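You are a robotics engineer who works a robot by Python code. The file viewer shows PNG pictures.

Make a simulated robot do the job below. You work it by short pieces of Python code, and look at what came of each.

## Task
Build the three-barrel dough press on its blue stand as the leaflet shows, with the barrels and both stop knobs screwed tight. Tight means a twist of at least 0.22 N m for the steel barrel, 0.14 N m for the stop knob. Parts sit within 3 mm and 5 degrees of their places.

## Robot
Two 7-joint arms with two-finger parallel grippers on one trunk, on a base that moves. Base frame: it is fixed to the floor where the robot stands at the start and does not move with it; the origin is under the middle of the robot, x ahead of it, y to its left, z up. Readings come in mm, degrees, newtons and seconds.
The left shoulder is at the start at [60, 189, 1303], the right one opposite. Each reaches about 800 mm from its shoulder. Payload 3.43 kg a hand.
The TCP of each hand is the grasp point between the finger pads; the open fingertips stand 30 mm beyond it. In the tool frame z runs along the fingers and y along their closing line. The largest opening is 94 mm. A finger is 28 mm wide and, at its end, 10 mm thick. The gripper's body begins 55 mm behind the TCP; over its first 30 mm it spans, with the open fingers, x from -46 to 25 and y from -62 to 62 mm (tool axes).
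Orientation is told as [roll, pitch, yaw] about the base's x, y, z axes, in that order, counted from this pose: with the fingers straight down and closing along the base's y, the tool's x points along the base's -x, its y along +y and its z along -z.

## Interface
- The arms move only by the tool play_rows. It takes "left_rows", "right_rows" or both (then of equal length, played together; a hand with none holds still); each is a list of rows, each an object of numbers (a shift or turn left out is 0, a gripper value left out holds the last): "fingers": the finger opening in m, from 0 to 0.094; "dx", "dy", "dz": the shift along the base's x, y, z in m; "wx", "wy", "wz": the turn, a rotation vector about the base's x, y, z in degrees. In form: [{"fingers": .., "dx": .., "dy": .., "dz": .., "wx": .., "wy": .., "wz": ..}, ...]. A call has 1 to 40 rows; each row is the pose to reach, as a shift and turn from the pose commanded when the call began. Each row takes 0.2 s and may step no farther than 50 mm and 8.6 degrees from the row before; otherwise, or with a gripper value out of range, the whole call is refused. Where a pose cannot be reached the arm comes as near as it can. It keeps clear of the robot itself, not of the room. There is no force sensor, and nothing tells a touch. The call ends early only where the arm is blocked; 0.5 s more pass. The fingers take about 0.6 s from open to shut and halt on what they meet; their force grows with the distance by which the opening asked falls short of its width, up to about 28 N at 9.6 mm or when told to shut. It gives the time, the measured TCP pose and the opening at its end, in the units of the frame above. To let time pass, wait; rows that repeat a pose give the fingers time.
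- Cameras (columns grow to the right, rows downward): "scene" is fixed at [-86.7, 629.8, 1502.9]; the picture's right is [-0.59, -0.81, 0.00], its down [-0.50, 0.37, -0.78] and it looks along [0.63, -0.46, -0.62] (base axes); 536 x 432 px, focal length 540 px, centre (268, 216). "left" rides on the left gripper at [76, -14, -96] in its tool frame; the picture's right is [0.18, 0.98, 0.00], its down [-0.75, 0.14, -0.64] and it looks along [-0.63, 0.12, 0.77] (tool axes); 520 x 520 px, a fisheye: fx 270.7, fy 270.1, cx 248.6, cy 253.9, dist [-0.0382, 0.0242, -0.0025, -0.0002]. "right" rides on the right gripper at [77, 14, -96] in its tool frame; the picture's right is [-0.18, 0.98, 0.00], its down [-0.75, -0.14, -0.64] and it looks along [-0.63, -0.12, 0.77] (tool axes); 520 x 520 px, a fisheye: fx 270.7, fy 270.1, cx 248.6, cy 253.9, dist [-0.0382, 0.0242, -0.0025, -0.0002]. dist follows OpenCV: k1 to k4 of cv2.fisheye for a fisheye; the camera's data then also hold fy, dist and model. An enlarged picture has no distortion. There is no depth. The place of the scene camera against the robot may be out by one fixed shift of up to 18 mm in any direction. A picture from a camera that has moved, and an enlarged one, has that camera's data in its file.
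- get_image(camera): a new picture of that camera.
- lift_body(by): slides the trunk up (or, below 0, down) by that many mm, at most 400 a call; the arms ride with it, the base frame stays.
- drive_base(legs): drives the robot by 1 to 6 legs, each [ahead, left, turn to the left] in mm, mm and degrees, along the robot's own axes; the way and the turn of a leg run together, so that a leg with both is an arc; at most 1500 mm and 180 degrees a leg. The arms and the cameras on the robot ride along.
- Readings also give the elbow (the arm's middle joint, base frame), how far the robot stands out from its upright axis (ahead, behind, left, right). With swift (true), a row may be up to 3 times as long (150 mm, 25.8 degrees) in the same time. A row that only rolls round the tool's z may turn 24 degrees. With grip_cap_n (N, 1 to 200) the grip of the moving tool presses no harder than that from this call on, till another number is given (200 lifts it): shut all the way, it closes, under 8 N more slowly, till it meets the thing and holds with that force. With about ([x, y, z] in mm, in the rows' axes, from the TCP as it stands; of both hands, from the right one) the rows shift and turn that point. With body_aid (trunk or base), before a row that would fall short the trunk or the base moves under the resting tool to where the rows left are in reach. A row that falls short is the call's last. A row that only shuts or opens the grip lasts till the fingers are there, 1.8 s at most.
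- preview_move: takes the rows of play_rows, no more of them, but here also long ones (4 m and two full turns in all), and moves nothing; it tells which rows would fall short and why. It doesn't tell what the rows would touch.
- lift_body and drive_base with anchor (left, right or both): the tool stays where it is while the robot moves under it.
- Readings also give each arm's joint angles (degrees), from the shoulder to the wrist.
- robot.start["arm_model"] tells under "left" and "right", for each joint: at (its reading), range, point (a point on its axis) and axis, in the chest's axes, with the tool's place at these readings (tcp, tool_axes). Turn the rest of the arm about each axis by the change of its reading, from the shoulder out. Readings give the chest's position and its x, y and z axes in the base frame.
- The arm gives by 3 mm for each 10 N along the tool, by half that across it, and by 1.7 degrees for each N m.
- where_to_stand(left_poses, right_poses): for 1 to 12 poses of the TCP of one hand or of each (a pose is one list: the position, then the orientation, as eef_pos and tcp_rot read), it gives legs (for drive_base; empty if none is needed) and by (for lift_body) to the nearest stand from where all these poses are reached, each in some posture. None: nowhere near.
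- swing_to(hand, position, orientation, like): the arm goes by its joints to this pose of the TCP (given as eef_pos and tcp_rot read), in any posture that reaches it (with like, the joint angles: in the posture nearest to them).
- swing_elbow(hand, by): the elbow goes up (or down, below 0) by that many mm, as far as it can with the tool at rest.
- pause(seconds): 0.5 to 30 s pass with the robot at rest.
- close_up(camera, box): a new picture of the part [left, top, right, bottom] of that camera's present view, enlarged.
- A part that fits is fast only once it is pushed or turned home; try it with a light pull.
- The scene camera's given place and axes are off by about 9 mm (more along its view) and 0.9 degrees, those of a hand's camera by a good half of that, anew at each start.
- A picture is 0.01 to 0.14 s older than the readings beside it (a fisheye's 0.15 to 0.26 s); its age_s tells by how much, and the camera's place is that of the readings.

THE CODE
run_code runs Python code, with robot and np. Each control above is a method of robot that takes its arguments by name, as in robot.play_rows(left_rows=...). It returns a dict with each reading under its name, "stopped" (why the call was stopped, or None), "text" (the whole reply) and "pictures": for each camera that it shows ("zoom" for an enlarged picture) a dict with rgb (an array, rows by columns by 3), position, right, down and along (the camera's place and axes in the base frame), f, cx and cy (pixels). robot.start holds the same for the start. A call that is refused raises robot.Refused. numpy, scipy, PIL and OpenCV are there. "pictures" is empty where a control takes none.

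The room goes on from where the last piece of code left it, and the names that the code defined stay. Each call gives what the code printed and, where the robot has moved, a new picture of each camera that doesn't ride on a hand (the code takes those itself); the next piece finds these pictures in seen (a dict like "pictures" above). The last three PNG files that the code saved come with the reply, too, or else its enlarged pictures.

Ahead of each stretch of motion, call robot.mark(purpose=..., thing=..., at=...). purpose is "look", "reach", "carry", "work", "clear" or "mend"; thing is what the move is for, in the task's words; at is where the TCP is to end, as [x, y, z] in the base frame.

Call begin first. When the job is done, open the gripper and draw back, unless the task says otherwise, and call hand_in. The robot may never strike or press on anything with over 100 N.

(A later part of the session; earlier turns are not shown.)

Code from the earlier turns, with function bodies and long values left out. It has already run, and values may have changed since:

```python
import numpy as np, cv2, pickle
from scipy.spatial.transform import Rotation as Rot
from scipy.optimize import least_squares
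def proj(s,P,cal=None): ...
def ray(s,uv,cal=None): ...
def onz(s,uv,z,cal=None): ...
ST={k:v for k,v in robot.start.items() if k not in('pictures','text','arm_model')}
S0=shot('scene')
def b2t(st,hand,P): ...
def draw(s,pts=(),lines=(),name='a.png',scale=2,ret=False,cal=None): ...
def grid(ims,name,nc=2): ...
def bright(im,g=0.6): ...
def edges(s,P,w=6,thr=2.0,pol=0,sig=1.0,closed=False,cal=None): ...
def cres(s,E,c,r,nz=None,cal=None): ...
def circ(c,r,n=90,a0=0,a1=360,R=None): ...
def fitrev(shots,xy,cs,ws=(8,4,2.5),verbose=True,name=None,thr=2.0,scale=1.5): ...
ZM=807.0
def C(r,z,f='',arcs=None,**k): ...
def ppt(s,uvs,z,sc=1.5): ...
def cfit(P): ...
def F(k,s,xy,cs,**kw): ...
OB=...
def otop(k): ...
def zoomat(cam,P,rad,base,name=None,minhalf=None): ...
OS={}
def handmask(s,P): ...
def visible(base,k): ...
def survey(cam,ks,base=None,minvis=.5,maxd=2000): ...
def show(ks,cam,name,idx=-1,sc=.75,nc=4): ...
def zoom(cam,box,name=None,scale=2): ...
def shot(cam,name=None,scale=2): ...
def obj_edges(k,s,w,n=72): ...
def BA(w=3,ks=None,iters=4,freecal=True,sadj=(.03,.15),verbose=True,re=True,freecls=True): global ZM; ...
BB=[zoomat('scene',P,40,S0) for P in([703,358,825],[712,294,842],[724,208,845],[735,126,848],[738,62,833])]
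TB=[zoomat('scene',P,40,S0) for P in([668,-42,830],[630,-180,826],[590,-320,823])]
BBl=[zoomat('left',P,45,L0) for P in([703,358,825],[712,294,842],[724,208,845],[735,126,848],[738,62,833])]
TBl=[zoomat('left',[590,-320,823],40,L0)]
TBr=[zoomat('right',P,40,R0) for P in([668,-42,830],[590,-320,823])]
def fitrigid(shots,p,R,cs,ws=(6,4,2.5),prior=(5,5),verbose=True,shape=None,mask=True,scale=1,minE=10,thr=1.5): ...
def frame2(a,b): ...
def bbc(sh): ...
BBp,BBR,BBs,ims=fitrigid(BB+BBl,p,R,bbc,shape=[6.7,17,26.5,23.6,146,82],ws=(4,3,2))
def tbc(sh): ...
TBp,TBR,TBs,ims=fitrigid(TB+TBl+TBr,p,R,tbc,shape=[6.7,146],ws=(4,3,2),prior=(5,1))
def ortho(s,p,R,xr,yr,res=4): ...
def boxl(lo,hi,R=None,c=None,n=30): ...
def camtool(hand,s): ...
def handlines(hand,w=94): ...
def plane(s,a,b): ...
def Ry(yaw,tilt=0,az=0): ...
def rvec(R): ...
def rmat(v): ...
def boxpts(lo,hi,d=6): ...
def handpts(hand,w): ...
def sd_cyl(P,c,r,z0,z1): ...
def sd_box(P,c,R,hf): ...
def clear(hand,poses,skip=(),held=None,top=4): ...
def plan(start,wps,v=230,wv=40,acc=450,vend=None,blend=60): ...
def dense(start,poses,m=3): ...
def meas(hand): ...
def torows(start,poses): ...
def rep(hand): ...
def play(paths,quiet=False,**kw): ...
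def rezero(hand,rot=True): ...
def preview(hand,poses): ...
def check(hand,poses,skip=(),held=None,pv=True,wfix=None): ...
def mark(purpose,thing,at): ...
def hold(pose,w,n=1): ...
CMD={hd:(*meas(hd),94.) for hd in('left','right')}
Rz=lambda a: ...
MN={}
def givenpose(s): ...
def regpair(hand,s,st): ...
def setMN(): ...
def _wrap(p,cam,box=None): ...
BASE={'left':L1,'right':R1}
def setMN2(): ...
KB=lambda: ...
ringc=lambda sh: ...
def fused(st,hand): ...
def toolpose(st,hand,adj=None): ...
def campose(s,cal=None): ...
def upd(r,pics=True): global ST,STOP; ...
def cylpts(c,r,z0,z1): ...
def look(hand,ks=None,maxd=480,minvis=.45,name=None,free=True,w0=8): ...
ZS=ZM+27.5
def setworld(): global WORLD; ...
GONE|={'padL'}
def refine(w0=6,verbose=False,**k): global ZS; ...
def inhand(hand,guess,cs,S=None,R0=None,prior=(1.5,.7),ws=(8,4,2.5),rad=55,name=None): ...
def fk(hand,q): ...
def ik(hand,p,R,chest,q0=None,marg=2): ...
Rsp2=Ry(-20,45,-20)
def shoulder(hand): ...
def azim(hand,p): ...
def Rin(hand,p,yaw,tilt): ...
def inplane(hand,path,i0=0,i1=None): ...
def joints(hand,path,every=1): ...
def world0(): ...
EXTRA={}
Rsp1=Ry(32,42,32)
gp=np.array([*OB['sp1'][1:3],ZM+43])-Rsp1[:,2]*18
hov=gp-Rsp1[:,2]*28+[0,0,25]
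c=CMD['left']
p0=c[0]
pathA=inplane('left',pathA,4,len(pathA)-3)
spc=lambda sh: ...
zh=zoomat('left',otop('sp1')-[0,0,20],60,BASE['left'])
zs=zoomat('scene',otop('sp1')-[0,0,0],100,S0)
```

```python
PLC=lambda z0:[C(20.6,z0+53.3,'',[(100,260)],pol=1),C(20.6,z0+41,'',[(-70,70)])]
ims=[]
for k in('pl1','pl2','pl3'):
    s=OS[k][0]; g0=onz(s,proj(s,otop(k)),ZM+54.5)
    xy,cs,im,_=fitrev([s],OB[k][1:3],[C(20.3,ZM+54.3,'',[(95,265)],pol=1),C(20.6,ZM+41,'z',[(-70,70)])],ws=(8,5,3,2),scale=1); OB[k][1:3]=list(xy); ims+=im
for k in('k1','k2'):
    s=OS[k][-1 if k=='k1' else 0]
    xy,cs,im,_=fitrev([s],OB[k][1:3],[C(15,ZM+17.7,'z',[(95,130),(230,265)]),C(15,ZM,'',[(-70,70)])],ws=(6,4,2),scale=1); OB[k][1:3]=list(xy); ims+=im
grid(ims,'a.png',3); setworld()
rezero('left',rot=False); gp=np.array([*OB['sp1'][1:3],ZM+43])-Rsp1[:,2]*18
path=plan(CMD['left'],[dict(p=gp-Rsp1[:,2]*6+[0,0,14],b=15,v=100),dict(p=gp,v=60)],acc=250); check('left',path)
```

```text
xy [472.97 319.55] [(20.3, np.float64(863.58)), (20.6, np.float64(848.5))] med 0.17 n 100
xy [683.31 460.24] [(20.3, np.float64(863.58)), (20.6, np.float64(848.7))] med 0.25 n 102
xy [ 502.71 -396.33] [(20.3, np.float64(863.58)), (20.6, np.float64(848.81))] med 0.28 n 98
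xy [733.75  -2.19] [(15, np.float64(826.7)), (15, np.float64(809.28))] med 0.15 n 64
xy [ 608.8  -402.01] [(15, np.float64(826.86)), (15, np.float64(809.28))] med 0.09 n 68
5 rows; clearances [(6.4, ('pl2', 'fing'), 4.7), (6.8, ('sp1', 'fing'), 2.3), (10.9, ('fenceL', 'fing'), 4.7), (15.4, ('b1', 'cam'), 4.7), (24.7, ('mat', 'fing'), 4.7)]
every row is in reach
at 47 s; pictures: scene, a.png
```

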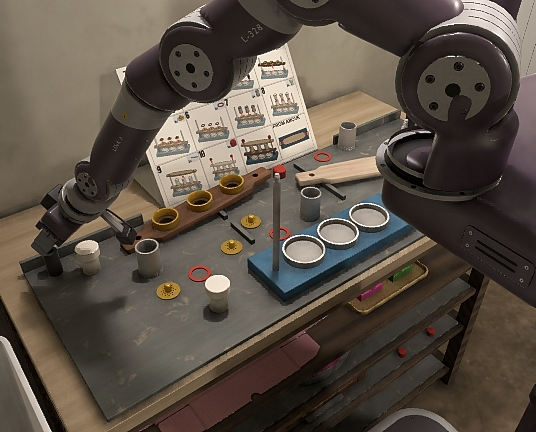

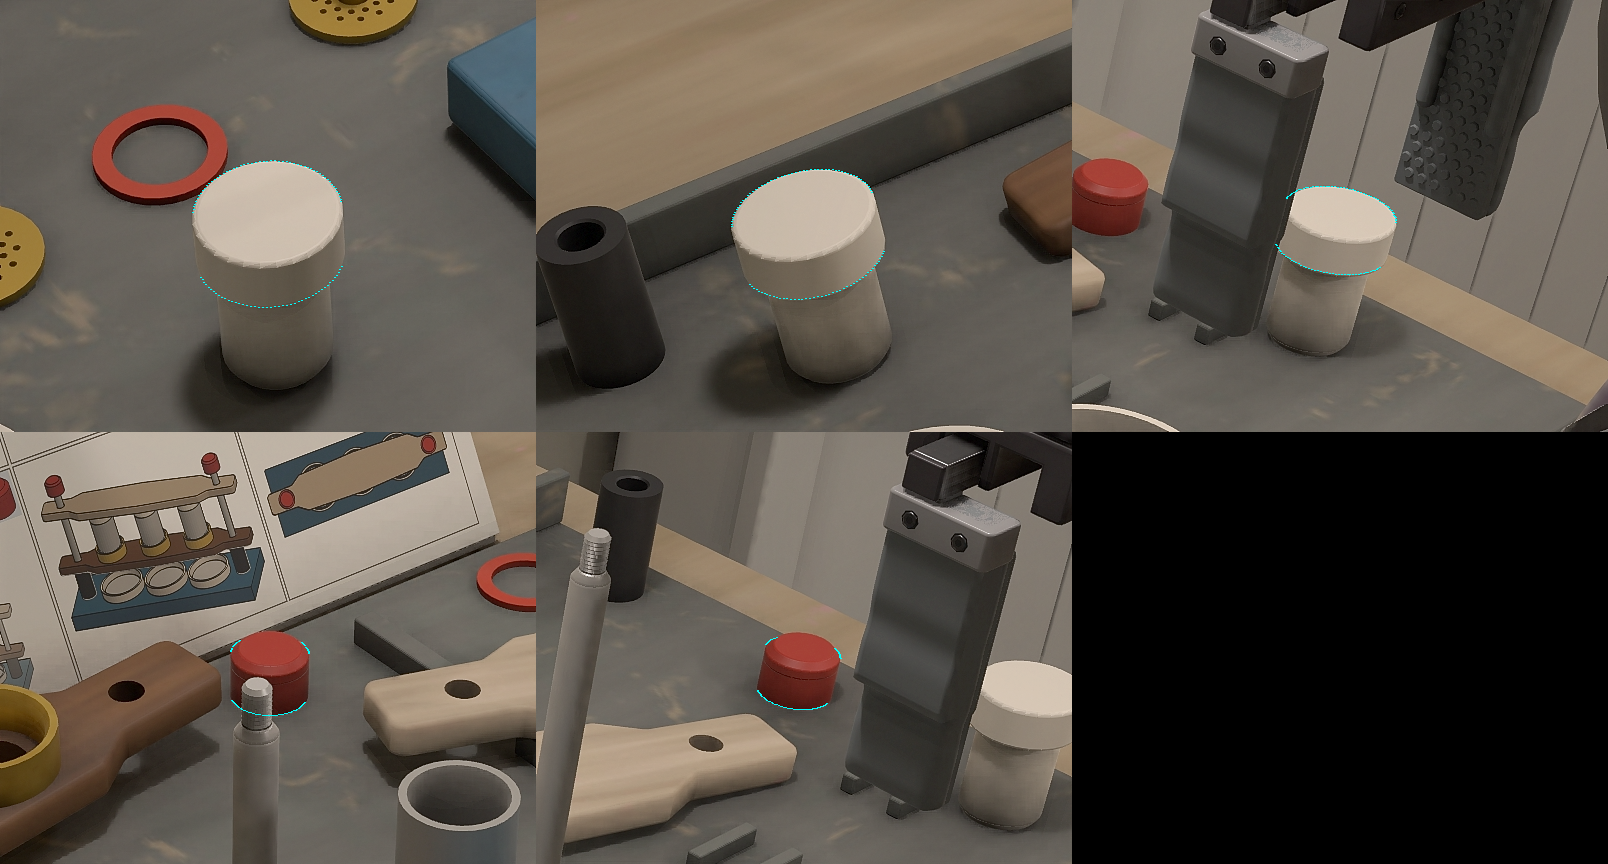

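```python
mark('reach','black spacer',gp)
play({'left':path+hold(path[-1],14)})
def cylfit(shots,p,R,r,L,ws=(8,4,2.5),prior=(2,1.5),ends=(),zr=None,scale=1.5,extra=(),verbose=True):
    """cylinder with top centre p, axis R[:,2] up, length L: silhouette lines over zr and end circles"""
    p=np.array(p,float); p0=p.copy(); R0=R.copy(); rv=np.zeros(2); zr=zr or (-L+3,-3)
    def sil(s,p,R,sg,n=30):
        c=campose(s)[1]; a=R[:,2]; v=c-p; v=v-a*(a@v); D=np.linalg.norm(v); v/=D; u=np.cross(a,v); ca=r/D
        return p+r*(v*ca+sg*u*np.sqrt(1-ca*ca))+np.linspace(zr[0],zr[1],n)[:,None]*a
    def arc(s,p,R,e):
        cc=p+R[:,2]*e[0]; cb=(campose(s)[1]-cc)@R; f=np.degrees(np.arctan2(cb[1],cb[0])); return circ(cc,e[1],30,f+e[2][0],f+e[2][1],R=R)
    for w in ws:
        O=[]
        for s in shots:
            for sg in(1,-1):
                P=sil(s,p,R,sg); m=handmask(s,P) if s.get('mask',False) else np.zeros(len(P),bool)
                if (~m).sum()<5: continue
                E=edges(s,P[~m],w,1.2)
                if len(E)>5: O.append((s,'l',sg,E))
            for e in ends:
                if len(e)>4 and s['cam'] not in e[4]: continue
                E=edges(s,arc(s,p,R,e),w,1.2,e[3] if len(e)>3 else 0)
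                if len(E)>8: O.append((s,'c',e,E))
        def rs(x,pr=True):
            Rr=rmat([x[3],x[4],0])@R0; out=[]
            for s,t,a,E in O:
                if t=='l':
                    P=sil(s,x[:3],Rr,a,2); c,d=ray(s,E); n=np.cross(P[0]-c,P[1]-c); n/=np.linalg.norm(n); out.append(d@n*s['f'])
                else: out.append(cres(s,E,x[:3]+Rr[:,2]*a[0],a[1],Rr[:,2]))
            if not pr: return out
            q=np.concatenate(out); sc=max(.6,w/4); q=np.sign(q)*sc*np.sqrt(np.log1p((q/sc)**2))/1.5
            return np.r_[q,(x[:3]-p0)/prior[0],x[3:]/prior[1]]
        so=least_squares(rs,np.r_[p,rv]); p=so.x[:3]; rv=so.x[3:]; R=rmat([*rv,0])@R0
    if verbose: print('top',p,'axis deg',np.degrees(R[:2,2]),'sd',np.sqrt(np.diag(np.linalg.inv(so.jac.T@so.jac))),[(s['cam'][0],t,len(E),round(float(np.median(abs(q))),2)) for (s,t,a,E),q in zip(O,rs(so.x,False))])
    ims=[bright(draw(s,lines=[sil(s,p,R,1),sil(s,p,R,-1)]+[arc(s,p,R,e) for e in ends]+list(extra),ret=True,scale=scale),.7) for s in shots]
    return p,R,ims
zh=zoomat('left',otop('sp1')-[0,0,20],45,BASE['left']); zs=zoomat('scene',otop('sp1')-[0,0,20],50,S0)
grid([bright(draw(s,lines=[circ(otop('sp1'),13),circ(otop('sp1')-[0,0,49.5],13)],ret=True,scale=1.5),.7) for s in(zh,zs)],'a.png')
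Rt,pt=toolpose(ST,'left'); inh=b2t(ST,'left',otop('sp1')); inR=Rt.T; print(inh,inR[:,2])
```

```text
left t 49.5 pos [706.74 507.33 867.35] rpy [-0.4, -41.8, 32.1] w 25.0 err [-2.04 -1.92  1.69] [-0.39  0.03 -0.23] j [32.5, 75.2, 46.6, 21.7, -8.5, -5.3, 8.1] chest [144.8, 0.5, 1290.1]
[-5.16  0.65 16.42] [-0.67 -0.01 -0.75]
at 50 s; pictures: scene, a.png
```

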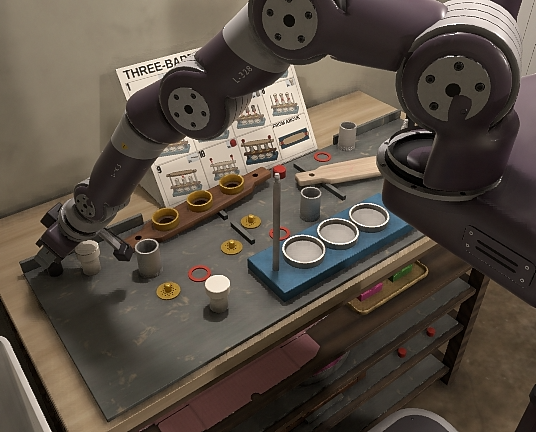

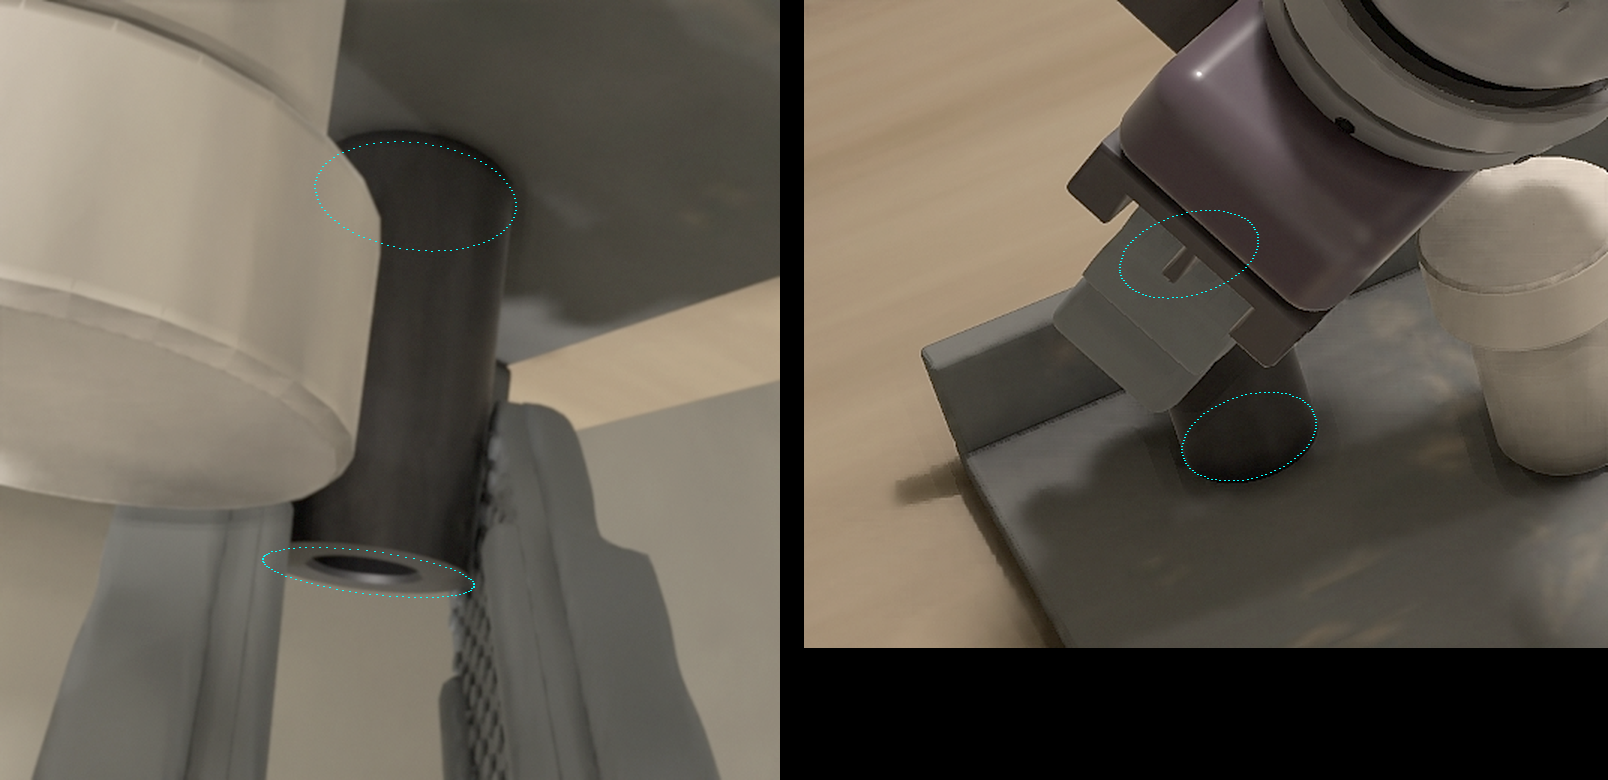

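```python
GONE.add('sp1'); setworld(); inh[1]=0
def heldcyl(inh,inR,r,L): return cylpts([0,0],r,0,-L)@inR.T+inh
held=heldcyl(inh,inR,13,50); ZR=ZM+226.7
az=60; Rg=Rz(az-32)@Rsp1
tg=np.array([*OB['rodL'][1:3],ZR+8+49.6])-Rg@inh; p0=CMD['left'][0]
path=plan(CMD['left'],[dict(p=p0+[0,0,85],b=50,v=160),dict(p=[560,310,1110],b=90,R=Rz(22)@Rsp1),dict(p=tg+[0,0,22],R=Rg,b=15),dict(p=tg,v=80)])
joints('left',path,2); check('left',path,held=held,wfix=26,skip=('mat',))
low=tg-[0,0,ZR+8-ZS]; print(ik('left',low,Rg,np.array(ST['chest position']),[-20,60,30,90,50,-50,0]),clear('left',[(low+[0,0,z],Rg,42) for z in range(0,200,20)],top=6))
```

```text
(0, [32, 74, 48, 20, -4, -4, 3], 0.0)
(2, [32, 59, 57, 26, 0, -4, 0], 0.0)
(4, [29, 40, 59, 52, 23, -13, -17], 0.0)
(6, [21, 22, 62, 74, 41, -23, -21], 0.0)
(8, [10, 8, 59, 95, 59, -30, -24], 0.0)
(10, [-4, 0, 55, 110, 78, -36, -24], 0.0)
(12, [-24, -4, 52, 119, 97, -42, -19], 0.0)
(14, [-32, -2, 53, 119, 103, -43, -15], 0.0)
(15, [-32, -1, 55, 118, 102, -43, -13], 0.0)
16 rows; clearances [(7.7, ('pl2', 'fing'), 0.0), (9.8, ('rodL', 'held'), 15.7), (14.1, ('fenceL', 'held'), 0.0), (15.5, ('fenceL', 'fing'), 0.0), (17.0, ('b1', 'cam'), 0.0)]
every row is in reach
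(array([-32.,  58.,  42., 101.,  70., -45.,  30.]), 0.0) [(14.8, ('rodL', 'body'), 3), (15.0, ('rodL', 'fing'), 0), (16.4, ('ringL', 'fing'), 0), (26.7, ('stand', 'fing'), 0), (52.0, ('ringM', 'cam'), 0), (54.2, ('mat', 'fing'), 0)]
at 50 s; pictures: scene
```

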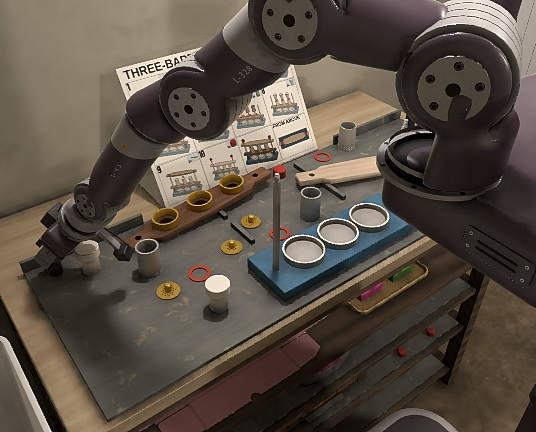

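```python
print([c for c in clear('left',dense(CMD['left'],path),held=held,top=20) if c[1][0]=='rodL'])
mark('carry','black spacer',tg); play({'left':path})
Rt,pt=toolpose(ST,'left'); P=pt+Rt@inh; Rs=Rt@inR
zh=zoomat('left',P-[0,0,50],55,BASE['left']); zs=zoomat('scene',P-[0,0,45],50,S0)
def rodlines(k): return [circ([*OB[k][1:3],ZR],2.94,30),circ([*OB[k][1:3],ZR-17.5],6,40)]
p,R,ims=cylfit([zh,zs],P,Rs,12.97,49.6,ends=[(-49.6,12.97,(-70,70),0)],zr=(-47,-30),extra=rodlines('rodL')); grid(ims,'a.png')
print('bottom - rod top',p-R[:,2]*49.6-[*OB['rodL'][1:3],ZR],'expected',P)
```

```text
[(9.8, ('rodL', 'held'), 47), (34.5, ('rodL', 'fing'), 47), (55.3, ('rodL', 'cam'), 25)]
left t 53.7 pos [ 459.3   190.27 1104.42] rpy [-0.4, -42.0, 60.0] w 24.9 err [-0.79 -1.58  2.08] [-0.21 -0.22 -0.33] j [-32.0, -1.4, 54.5, 118.3, 100.6, -42.8, -12.2] chest [144.4, -0.1, 1294.4]
top [ 466.17  200.52 1096.19] axis deg [-0.31 -0.36] sd [0.42 0.46 0.1  0.68 0.63] [('l', 'l', 29, 2.02), ('l', 'l', 30, 0.16), ('l', 'c', 30, 1.59), ('s', 'l', 30, 0.42), ('s', 'l', 30, 0.32), ('s', 'c', 30, 0.28)]
bottom - rod top [-1.08 -3.86 10.61] expected [ 466.82  203.03 1095.64]
at 54 s; pictures: scene, a.png
```

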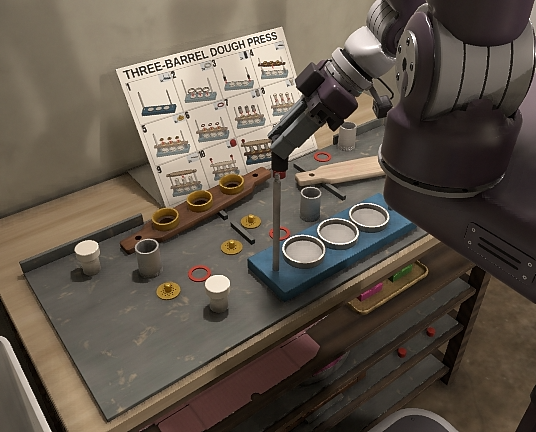

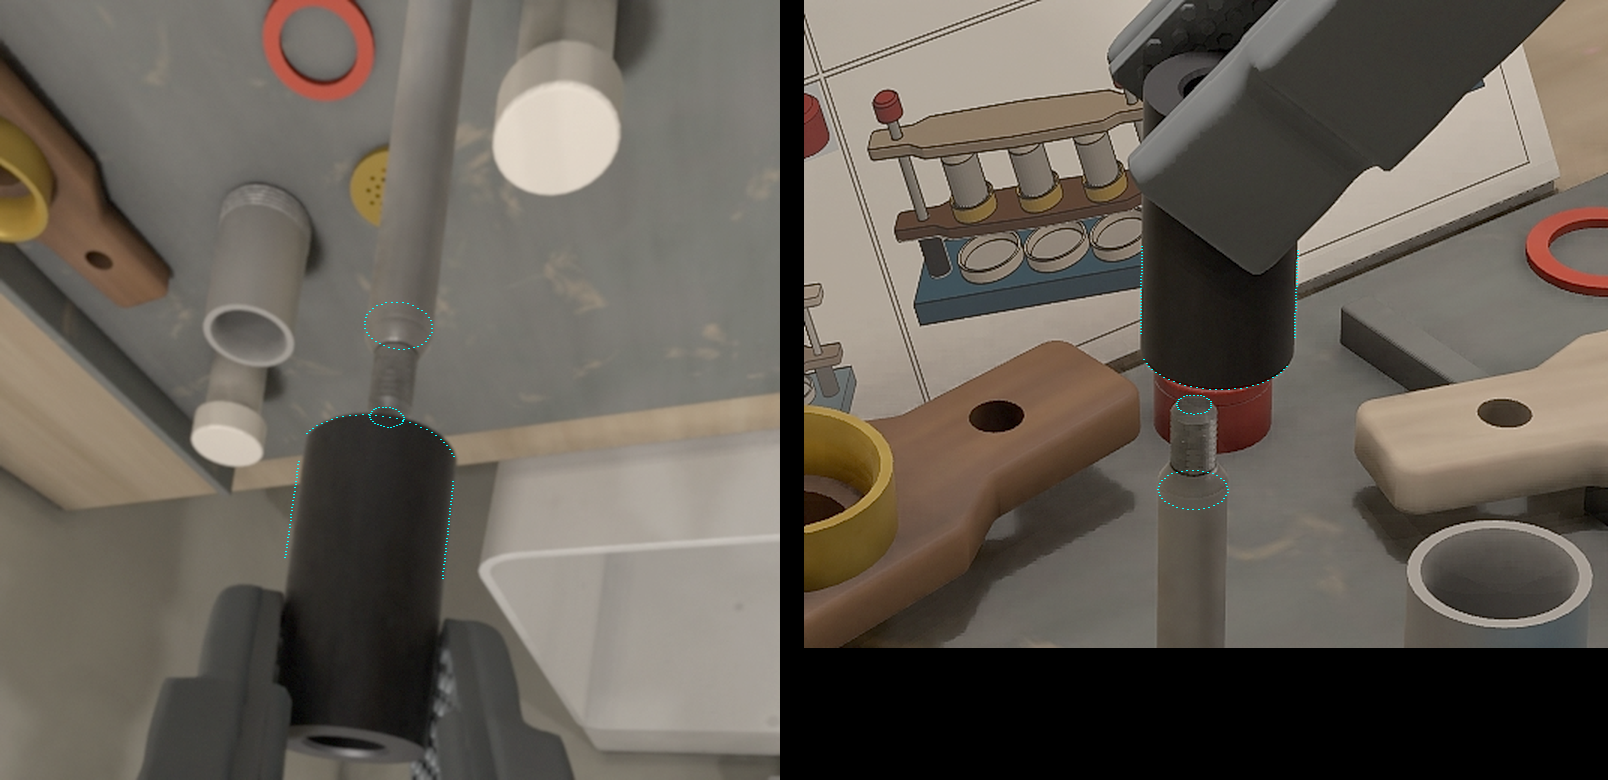

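```python
got=look('left',['g1','b1','d2','d3','g2','ringL'],maxd=600); show(got,'left','b.png',sc=.6,nc=5)
refine(8,sadj=(.06,.7))
p,R,ims=cylfit([zh,zs],p,R,12.97,49.6,ends=[(-49.6,12.97,(-70,70),0)],zr=(-47,-30),extra=rodlines('rodL'),prior=(3,1.5)); grid(ims,'a.png')
print('bottom - rod top',p-R[:,2]*49.6-[*OB['rodL'][1:3],ZR],b2t(ST,'left',p),inh)
print(ST['left_eef_pos'],toolpose(ST,'left')[1],CMD['left'][0],ST['left_cam'][1]-toolpose(ST,'left')[0]@MN['left'][1]); print(setMN2().std(0),MN['left'][1])
```

```text
seen ['g1', 'b1', 'd2']
ZM 809.49 adj {'left': array([-0.01,  0.01, -0.  , -0.42, -1.19,  0.86]), 'right': None} worst new [(0.12, 'g1', 'left'), (0.24, 'd2', 'left')]
top [ 466.11  199.9  1096.18] axis deg [-0.46 -1.34] sd [0.45 0.47 0.09 0.7  0.67] [('l', 'l', 30, 1.62), ('l', 'l', 30, 0.19), ('l', 'c', 30, 0.82), ('s', 'l', 30, 1.01), ('s', 'l', 30, 0.37), ('s', 'c', 30, 0.45)]
bottom - rod top [-1.07 -3.77 10.61] [-3.59 -0.72 15.45] [-5.16  0.   16.42]
[459.1, 191.7, 1104.2] [ 458.88  189.08 1105.27] [ 460.1   191.85 1102.34] [ 459.52  188.83 1104.61]
[0.09 0.08 0.06 0.82 0.96 0.86] [ 76.5  -14.19 -96.1 ]
at 54 s; pictures: b.png, a.png
```

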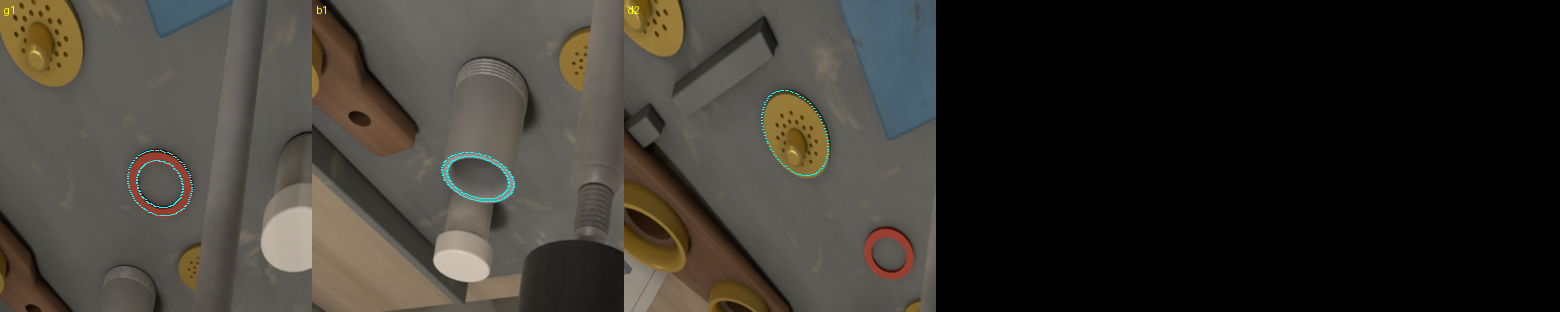

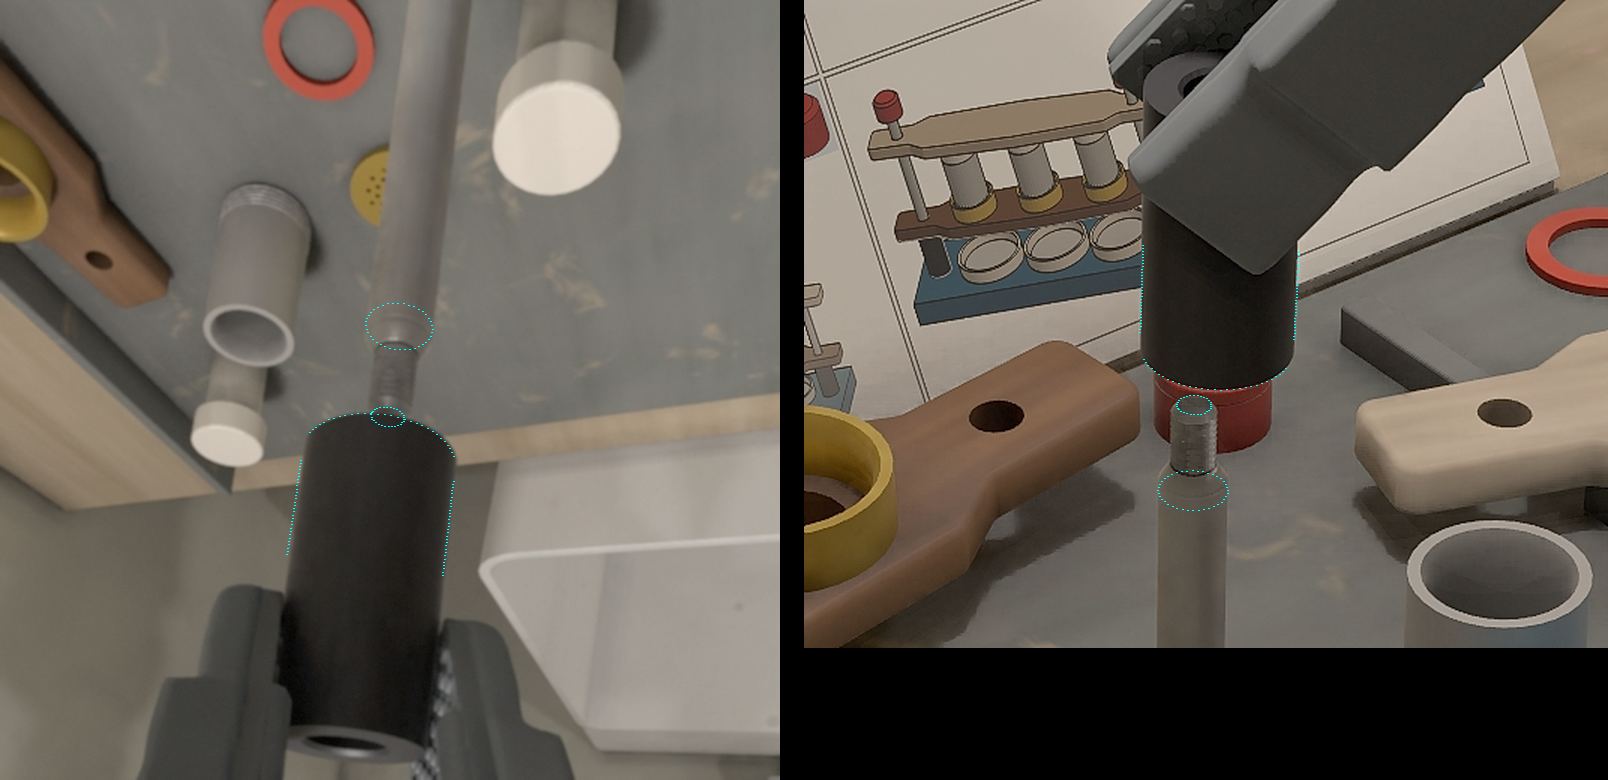

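```python
c=CMD['left'][0]; d=np.array([1.25,3.8,0]); end=c+d+[0,0,ZS-(ZR+10.6)]
path=plan(CMD['left'],[dict(p=c+d+[0,0,-4],b=3,v=30),dict(p=c+d+[0,0,-36],v=35,b=5),dict(p=c+d+[0,0,-110],v=80)],acc=150)
mark('carry','black spacer',end); play({'left':path})
P=np.array([*OB['rodL'][1:3],1096.2-110])
zh=zoomat('left',P-[0,0,20],70,BASE['left']); zs=zoomat('scene',P-[0,0,0],80,S0)
p,R,ims=cylfit([zs],P,np.eye(3),12.9,49.6,ends=[(-49.6,12.9,(-70,70),0)],zr=(-47,-30),extra=rodlines('rodL'),prior=(.7,1.5)); grid([bright(draw(zh,ret=True,scale=1.5),.7)]+ims,'a.png'); print(p-P)
def rodcheck(k='rodL'):
    z=zoomat('scene',otop(k),10,S0,minhalf=25); xy,_,_,_=fitrev([z],OB[k][1:3],[C(2.94,ZR,'',pol=1)],ws=(5,3,2),verbose=False); print(k,'tip moved',xy-OB[k][1:3])
rodcheck()
```

```text
left t 56.7 pos [460.4  193.65 993.4 ] rpy [-0.4, -42.0, 60.0] w 24.9 err [-0.95 -2.    1.06] [-0.25 -0.25 -0.27] j [-31.1, 15.8, 71.7, 96.7, 85.5, -42.1, 7.0] chest [144.6, -0.2, 1294.4]
top [467.41 205.03 985.8 ] axis deg [ 0.21 -0.54] sd [0.55 0.49 0.55 0.82 0.95] [('s', 'l', 30, 0.17), ('s', 'l', 30, 0.08), ('s', 'c', 30, 0.14)]
[-0.17  0.21 -0.4 ]
rodL tip moved [ 0.18 -0.13]
at 57 s; pictures: scene, a.png
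```

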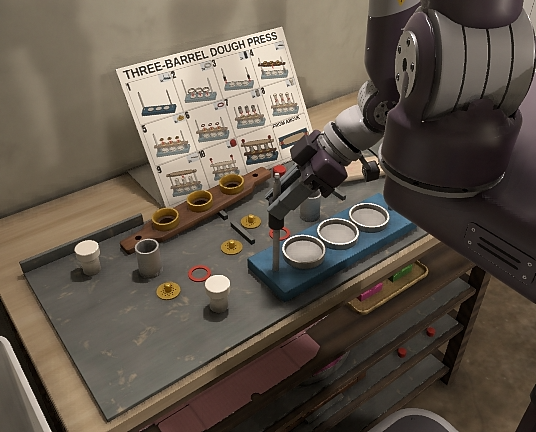

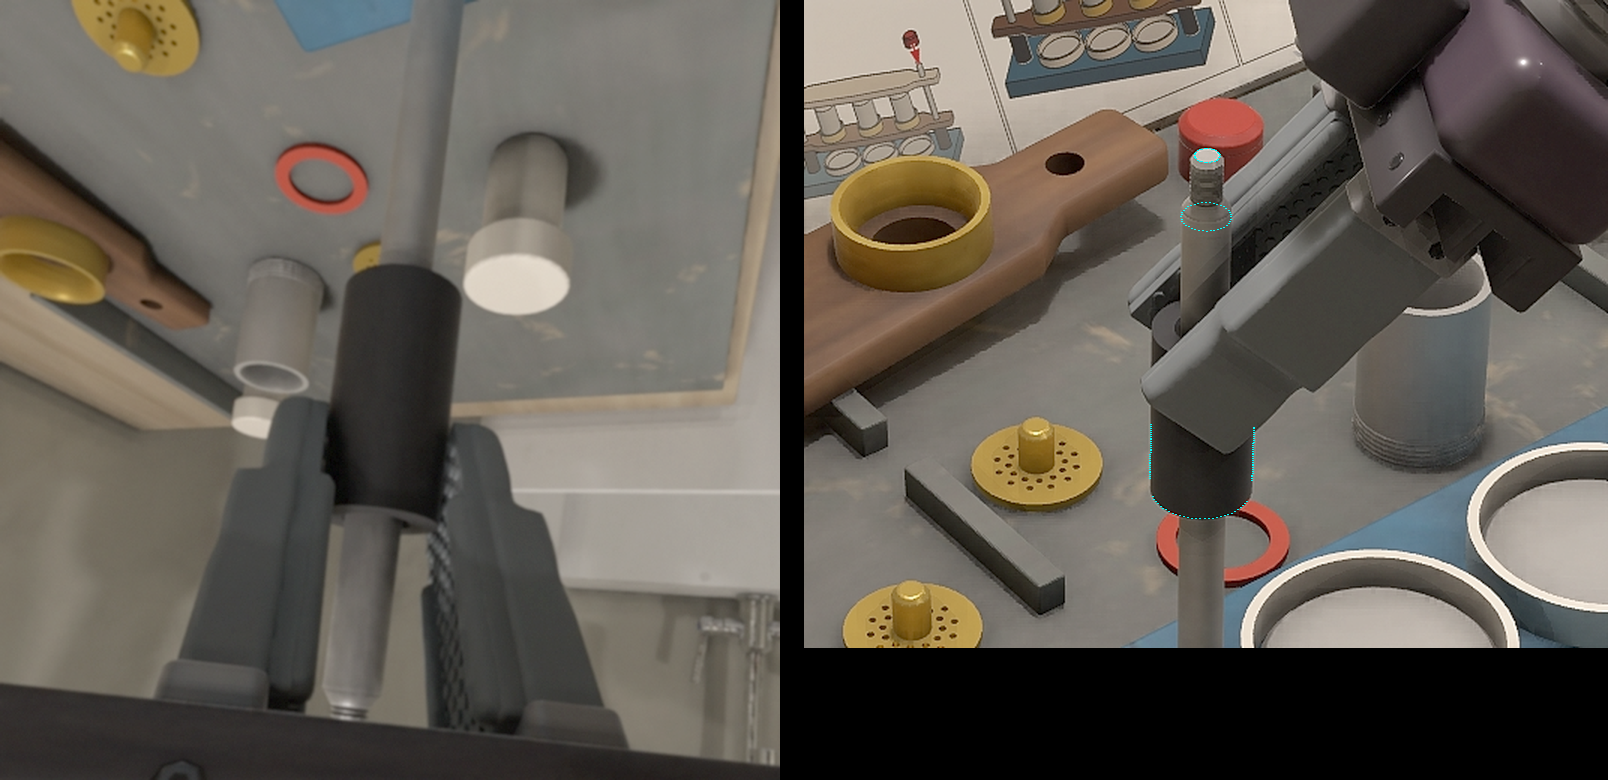

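```python
c=CMD['left'][0]; end=c+[0,0,-(985.8-ZS-49.7)-.4]
path=plan(CMD['left'],[dict(p=end+[0,0,10],v=90,b=2),dict(p=end,v=30)],acc=200)
mark('carry','black spacer',end); play({'left':path})
P=np.array([*OB['rodL'][1:3],ZS+49.7])
zh=zoomat('left',P-[0,0,20],70,BASE['left']); zs=zoomat('scene',P-[0,0,20],50,S0)
p,R,ims=cylfit([zs],P,np.eye(3),12.9,49.6,ends=[(-49.6,12.9,(-70,70),0)],zr=(-47,-30),prior=(.4,1.)); grid([bright(draw(zh,ret=True,scale=1.5),.7)]+ims,'a.png'); print(p-P)
rodcheck()
BBp,BBR,BBs,ims=fitrigid(BB+BBl,BBp,BBR,bbc,shape=BBs,ws=(4,3,2))
TBp,TBR,TBs,ims=fitrigid(TB+TBl+TBr,TBp,TBR,tbc,shape=TBs,ws=(4,3,2),prior=(5,1)); setworld()
```

```text
left t 58.8 pos [459.91 192.77 895.29] rpy [-0.6, -41.9, 59.8] w 25.0 err [-1.44 -2.88  2.47] [-0.23 -0.32 -0.47] j [-31.1, 38.3, 76.5, 74.9, 79.6, -42.8, 14.9] chest [145.4, -2.0, 1295.0]
top [467.53 204.79 886.7 ] axis deg [-0.04 -0.12] sd [0.34 0.32 0.35 0.53 0.58] [('s', 'l', 25, 0.37), ('s', 'l', 30, 0.93), ('s', 'c', 30, 0.3)]
[-0.05 -0.04  0.01]
rodL tip moved [ 0.18 -0.13]
p [714.46 213.69 833.  ] eul [-3.3   0.28  5.14] shape [  6.66  16.97  25.92  23.06 146.2   82.12] sd [0.07 0.03 0.07 0.03 0.1  0.03]
[('s', 0, 72, 0.25), ('s', 2, 53, 0.19), ('s', 3, 71, 0.18), ('s', 0, 72, 0.25), ('s', 2, 55, 0.19), ('s', 3, 72, 0.19), ('s', 4, 48, 0.25), ('s', 5, 58, 0.19), ('s', 2, 46, 0.19), ('s', 3, 58, 0.15), ('s', 4, 61, 0.23), ('s', 5, 72, 0.2), ('s', 6, 65, 0.26), ('s', 7, 72, 0.22), ('s', 1, 72, 0.31), ('s', 4, 64, 0.24), ('s', 5, 72, 0.2), ('s', 6, 66, 0.28), ('s', 7, 72, 0.22), ('s', 1, 72, 0.31), ('s', 4, 13, 0.14), ('s', 6, 66, 0.28), ('s', 7, 72, 0.22), ('l', 0, 72, 0.39), ('l', 2, 57, 0.5), ('l', 3, 72, 0.92), ('l', 0, 72, 0.33), ('l', 2, 56, 0.4), ('l', 3, 71, 0.79), ('l', 4, 33, 0.3), ('l', 5, 52, 0.89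), ('l', 2, 24, 0.75), ('l', 3, 40, 0.94), ('l', 4, 52, 0.43), ('l', 5, 72, 0.81), ('l', 6, 49, 0.53), ('l', 7, 62, 0.72), ('l', 1, 72, 0.48), ('l', 4, 26, 0.7), ('l', 5, 38, 0.71), ('l', 6, 61, 0.47), ('l', 7, 72, 0.62), ('l', 1, 72, 0.32), ('l', 6, 54, 0.32), ('l', 7, 72, 0.43)]
p [ 624.78 -178.36  830.62] eul [  2.39   0.52 -14.81] shape [  6.67 146.34] sd [0.26 0.28 0.25 0.21 0.68 0.14]
[('s', 0, 72, 0.1), ('s', 1, 72, 0.23), ('l', 1, 72, 0.78), ('r', 0, 28, 1.05), ('r', 1, 29, 0.88)]
at 59 s; pictures: scene, a.png
```

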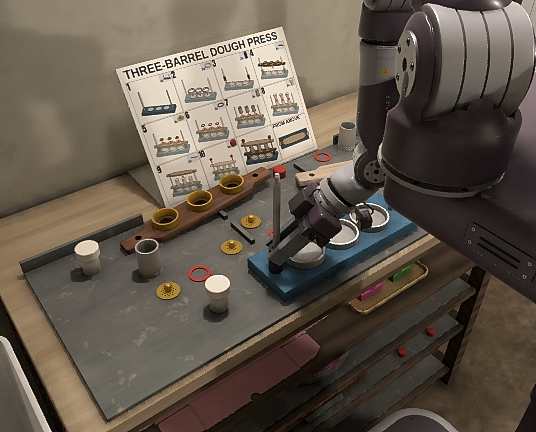

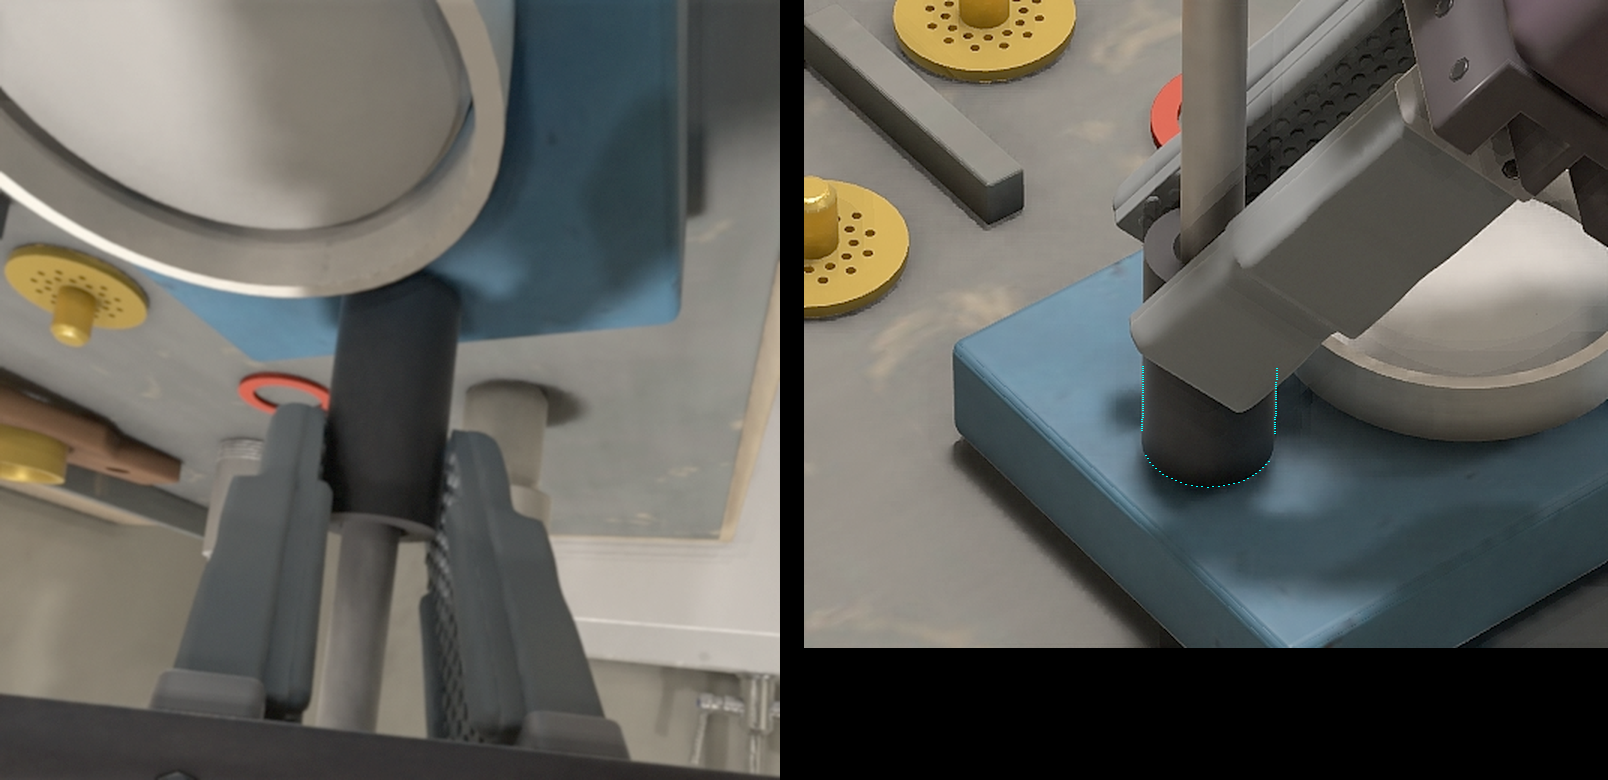

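```python
BA(2.5,KB(),verbose=False,iters=4,re=False,sadj=(.06,.6)); ZS=ZM+27.5; ZR=ZM+226.7; print(ZM)
BBp,BBR,BBs,ims=fitrigid(BB+BBl,BBp,BBR,bbc,shape=BBs,ws=(4,3,2),verbose=False); print(BBp,Rot.from_matrix(BBR).as_euler('xyz',degrees=True),BBs)
TBp,TBR,TBs,ims=fitrigid(TB+TBl+TBr,TBp,TBR,tbc,shape=TBs,ws=(4,3,2),prior=(5,1))
EXTRA['spL']=('c',OB['rodL'][1:3],13,ZS,ZS+50); setworld()
Rbb=BBR@Ry(90); gbb=BBp+BBR[:,2]*13; hov=gbb+[-12,0,75]
c=CMD['left']; p0=c[0]; zt=c[1][:,2]
pathA=hold(c,42)+plan((p0,c[1],42.),[dict(p=p0-zt*50+[0,-10,15],b=30,v=150),dict(p=[520,95,985],b=60,R=Rin('left',[520,95,0],75,30),w=55),dict(p=[640,165,975],b=70,R=Rin('left',[640,165,0],90,5),w=70),dict(p=hov,R=Rbb,w=76)])
joints('left',pathA,1); check('left',pathA,skip=('spL',))
```

```text
809.4753443709665
[713.44 214.01 833.49] [-3.35  0.27  5.08] [  6.65  17.02  25.9   23.   145.97  81.99]
p [ 625.03 -178.8   830.19] eul [  2.29   0.65 -14.97] shape [  6.64 146.14] sd [0.18 0.18 0.17 0.19 0.64 0.09]
[('s', 0, 72, 0.13), ('s', 1, 72, 0.11), ('l', 1, 72, 0.13), ('r', 0, 37, 0.26), ('r', 1, 22, 0.13)]
(0, [-30, 40, 76, 74, 80, -43, 14], 0.0)
(1, [-32, 38, 76, 76, 81, -43, 14], 0.0)
(2, [-36, 34, 74, 80, 86, -42, 13], 0.0)
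(3, [-39, 30, 73, 85, 90, -41, 12], 0.0)
(4, [-39, 25, 74, 87, 88, -38, 14], 0.0)
(5, [-35, 17, 78, 87, 80, -33, 20], 0.0)
(6, [-31, 10, 83, 86, 71, -29, 26], 0.0)
(7, [-27, 2, 90, 83, 62, -23, 33], 0.0)
(8, [-23, -5, 95, 80, 47, -19, 46], 0.0)
(9, [-19, -6, 95, 80, 22, -17, 69], 0.0)
(10, [-15, -5, 95, 75, 6, -12, 85], 0.0)
(11, [-10, 6, 83, 75, -10, -6, 101], 0.0)
(12, [-7, 15, 75, 67, 8, 7, 83], 0.0)
(13, [-4, 26, 67, 59, 2, 20, 90], 0.0)
(14, [-1, 38, 58, 49, 2, 30, 90], 0.0)
(15, [2, 51, 50, 41, 4, 37, 88], 0.0)
(16, [4, 60, 43, 35, 5, 42, 87], 0.0)
(17, [5, 63, 41, 33, 5, 44, 87], 0.0)
18 rows; clearances [(5.0, ('rodL', 'fing'), 0.0), (10.9, ('rodL', 'body'), 0.7), (17.5, ('ringL', 'fing'), 0.7), (24.2, ('stand', 'fing'), 0.7), (40.9, ('bbar', 'fing'), 17.7)]
left hand would fall short: row 14, 15, 16, 17, 18 (row 14: the arm can't take that pose from this posture; short by 17.0 mm and 3.0 degrees; another posture of the arm reaches the last pose; with body_aid the robot looks for a place from which the rows are in reach)
at 59 s; pictures: scene
```

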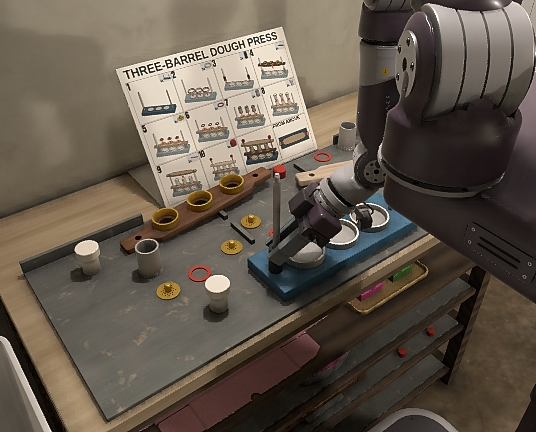

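```python
def inplane_w(hand,path,wts):
    out=list(path); full=inplane(hand,path)
    for i,wt in wts.items():
        out[i]=(path[i][0],rmat(rvec(full[i][1]@path[i][1].T)*wt)@path[i][1],path[i][2])
    return out
pathA=hold(c,42)+plan((p0,c[1],42.),[dict(p=p0-zt*50+[0,-10,15],b=30,v=150),dict(p=[515,90,980],b=25,R=Rin('left',[515,90,0],75,34),w=55),dict(p=[650,170,970],b=60,R=Rin('left',[650,170,0],90,5),w=70),dict(p=hov,R=Rbb,w=76)])
n=len(pathA); w_={i:1 for i in range(9,n-3)}; w_[8]=.4; w_[n-3]=.5
pathA=inplane_w('left',pathA,w_)
joints('left',pathA,1); check('left',pathA,skip=('spL',))
```

```text
(0, [-30, 40, 76, 74, 80, -43, 14], 0.0)
(1, [-32, 38, 76, 76, 81, -43, 14], 0.0)
(2, [-36, 34, 74, 81, 86, -42, 13], 0.0)
(3, [-39, 30, 72, 85, 90, -41, 13], 0.0)
(4, [-38, 24, 74, 87, 86, -38, 16], 0.0)
(5, [-35, 16, 79, 87, 77, -34, 23], 0.0)
(6, [-32, 9, 85, 85, 67, -29, 31], 0.0)
(7, [-28, 0, 93, 82, 56, -25, 39], 0.0)
(8, [-21, -4, 95, 83, 23, -22, 67], 0.0)
(9, [-16, -4, 95, 83, 0, -24, 88], 0.0)
(10, [-16, -3, 94, 81, 0, -24, 92], 0.0)
(11, [-12, 4, 88, 74, 0, -12, 92], 0.0)
(12, [-8, 13, 80, 66, 1, 2, 91], 0.0)
(13, [-5, 23, 71, 57, 0, 17, 91], 0.0)
(14, [-2, 36, 62, 48, 0, 29, 92], 0.0)
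(15, [2, 49, 52, 39, 2, 38, 90], 0.0)
(16, [4, 59, 45, 33, 4, 43, 87], 0.0)
(17, [5, 62, 42, 31, 5, 45, 87], 0.0)
18 rows; clearances [(5.0, ('rodL', 'fing'), 0.0), (10.9, ('rodL', 'body'), 0.7), (17.5, ('ringL', 'fing'), 0.7), (24.2, ('stand', 'fing'), 0.7), (40.9, ('bbar', 'fing'), 17.7)]
every row is in reach
at 59 s; pictures: scene
```

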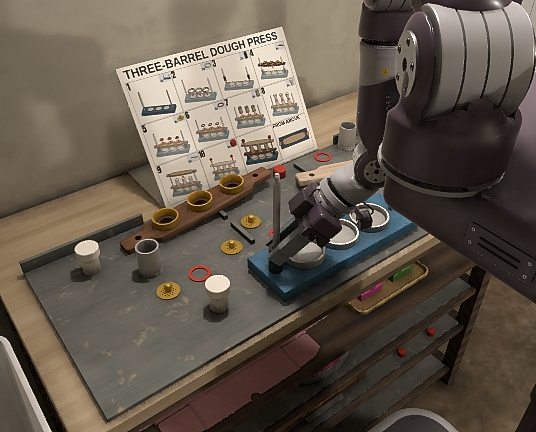

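```python
mark('clear','black spacer',p0); play({'left':pathA[:1]},quiet=True)
mark('reach','barrel bar',gbb); play({'left':pathA[1:]})
BBl2=[zoomat('left',BBp+BBR@np.array([0,y,17.]),40,BASE['left']) for y in(82,0,-82)]
gl=look('left',['d2','d3','g1','b1','d1'])
Rsp2=Ry(-23,43,-23); gp=np.array([*OB['sp2'][1:3],ZM+41])-Rsp2[:,2]*18; hov2=gp-Rsp2[:,2]*30+[0,0,20]
rezero('right',rot=False)
path=plan(CMD['right'],[dict(p=hov2,R=Rsp2,w=44)]); check('right',path,pv=False)
print(clear('right',[(gp,Rsp2,44)]))
mark('reach','black spacer',gp); play({'right':path})
gr=look('right',['sp2','b3']); refine()
zh=zoomat('right',otop('sp2')-[0,0,20],60,BASE['right'])
grid([bright(draw(zh,lines=[circ(otop('sp2'),13),circ(otop('sp2')-[0,0,49.5],13)],ret=True,scale=1.5),.7),draw(BASE['left'],ret=True,scale=1.5)],'a.png')
print(meas('right')[0]-CMD['right'][0])
```

```text
Traceback (most recent call last):
  File "code54", line 3, in <module>
    mark('reach','barrel bar',gbb); play({'left':pathA[1:]})
                                    ~~~~^^^^^^^^^^^^^^^^^^^^
Refused: row 8 steps farther than a row can; nothing moved
at 59 s; pictures: scene
```

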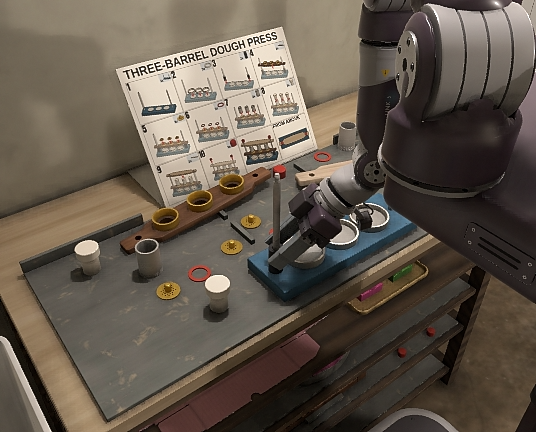

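```python
def limit(start,path,mm=49,deg=8.4):
    out=[];a=start
    for b in path:
        rv=rvec(b[1]@a[1].T); d=np.linalg.norm(b[0]-a[0]); ang=np.linalg.norm(rv)
        roll=d<1e-6 and ang>0 and abs(rv@a[1][:,2])/ang>.9999
        m=int(max(1,np.ceil(d/mm),np.ceil(ang/(23.9 if roll else deg))))
        out+=dense(a,[b],m); a=b
    return out
pathB=limit(CMD['left'],pathA[1:]); print(len(pathB),len(pathA)); 
assert 'every row' in robot.preview_move(left_rows=torows(CMD['left'],pathB))['text']
mark('reach','barrel bar',gbb); play({'left':pathB})
BBl2=[zoomat('left',BBp+BBR@np.array([0,y,17.]),40,BASE['left']) for y in(82,0,-82)]
gl=look('left',['d2','d3','g1','b1','d1'])
Rsp2=Ry(-23,43,-23); gp=np.array([*OB['sp2'][1:3],ZM+41])-Rsp2[:,2]*18; hov2=gp-Rsp2[:,2]*30+[0,0,20]
rezero('right',rot=False)
path=plan(CMD['right'],[dict(p=hov2,R=Rsp2,w=44)]); check('right',path,pv=False)
print(clear('right',[(gp,Rsp2,44)]))
mark('reach','black spacer',gp); play({'right':path})
gr=look('right',['sp2','b3']); refine()
zh=zoomat('right',otop('sp2')-[0,0,20],60,BASE['right'])
grid([bright(draw(zh,lines=[circ(otop('sp2'),13),circ(otop('sp2')-[0,0,49.5],13)],ret=True,scale=1.5),.7),draw(BASE['left'],ret=True,scale=1.5)],'a.png')
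print(meas('right')[0]-CMD['right'][0])
```

```text
18 18
left t 64.0 pos [698.66 213.4  922.93] rpy [0.1, 3.7, 95.4] w 75.7 err [-2.77 -1.37  1.46] [-0.26 -0.21  0.3 ] j [4.3, 60.0, 44.4, 31.8, 5.2, 43.7, 87.2] chest [146.1, -0.8, 1294.5]
seen ['d2', 'd3']
6 rows; clearances [(23.6, ('sp2', 'fing'), 5.7), (64.6, ('mat', 'fing'), 5.7), (73.2, ('pl3', 'cam'), 5.7), (74.6, ('k2', 'fing'), 5.7), (99.6, ('k2', 'body'), 5.7)]
[(9.0, ('sp2', 'fing'), 0), (22.7, ('mat', 'fing'), 0), (29.2, ('fenceR', 'fing'), 0), (42.0, ('tbar', 'cam'), 0)]
right t 65.9 pos [ 683.67 -394.66  906.39] rpy [0.3, -42.9, -23.1] w 44.1 err [0.39 0.89 0.81] [ 0.15 -0.02  0.14] j [23.6, 57.4, 45.4, 63.0, -1.1, -28.9, 0.6] chest [146.6, -1.1, 1294.5]
seen ['sp2']
ZM 809.64 adj {'left': None, 'right': array([-0.  ,  0.  , -0.  , -0.13, -0.3 , -0.15])} worst new [(0.1, 'sp2', 'right')]
[0.25 0.58 0.65]
at 66 s; pictures: scene, a.png
```

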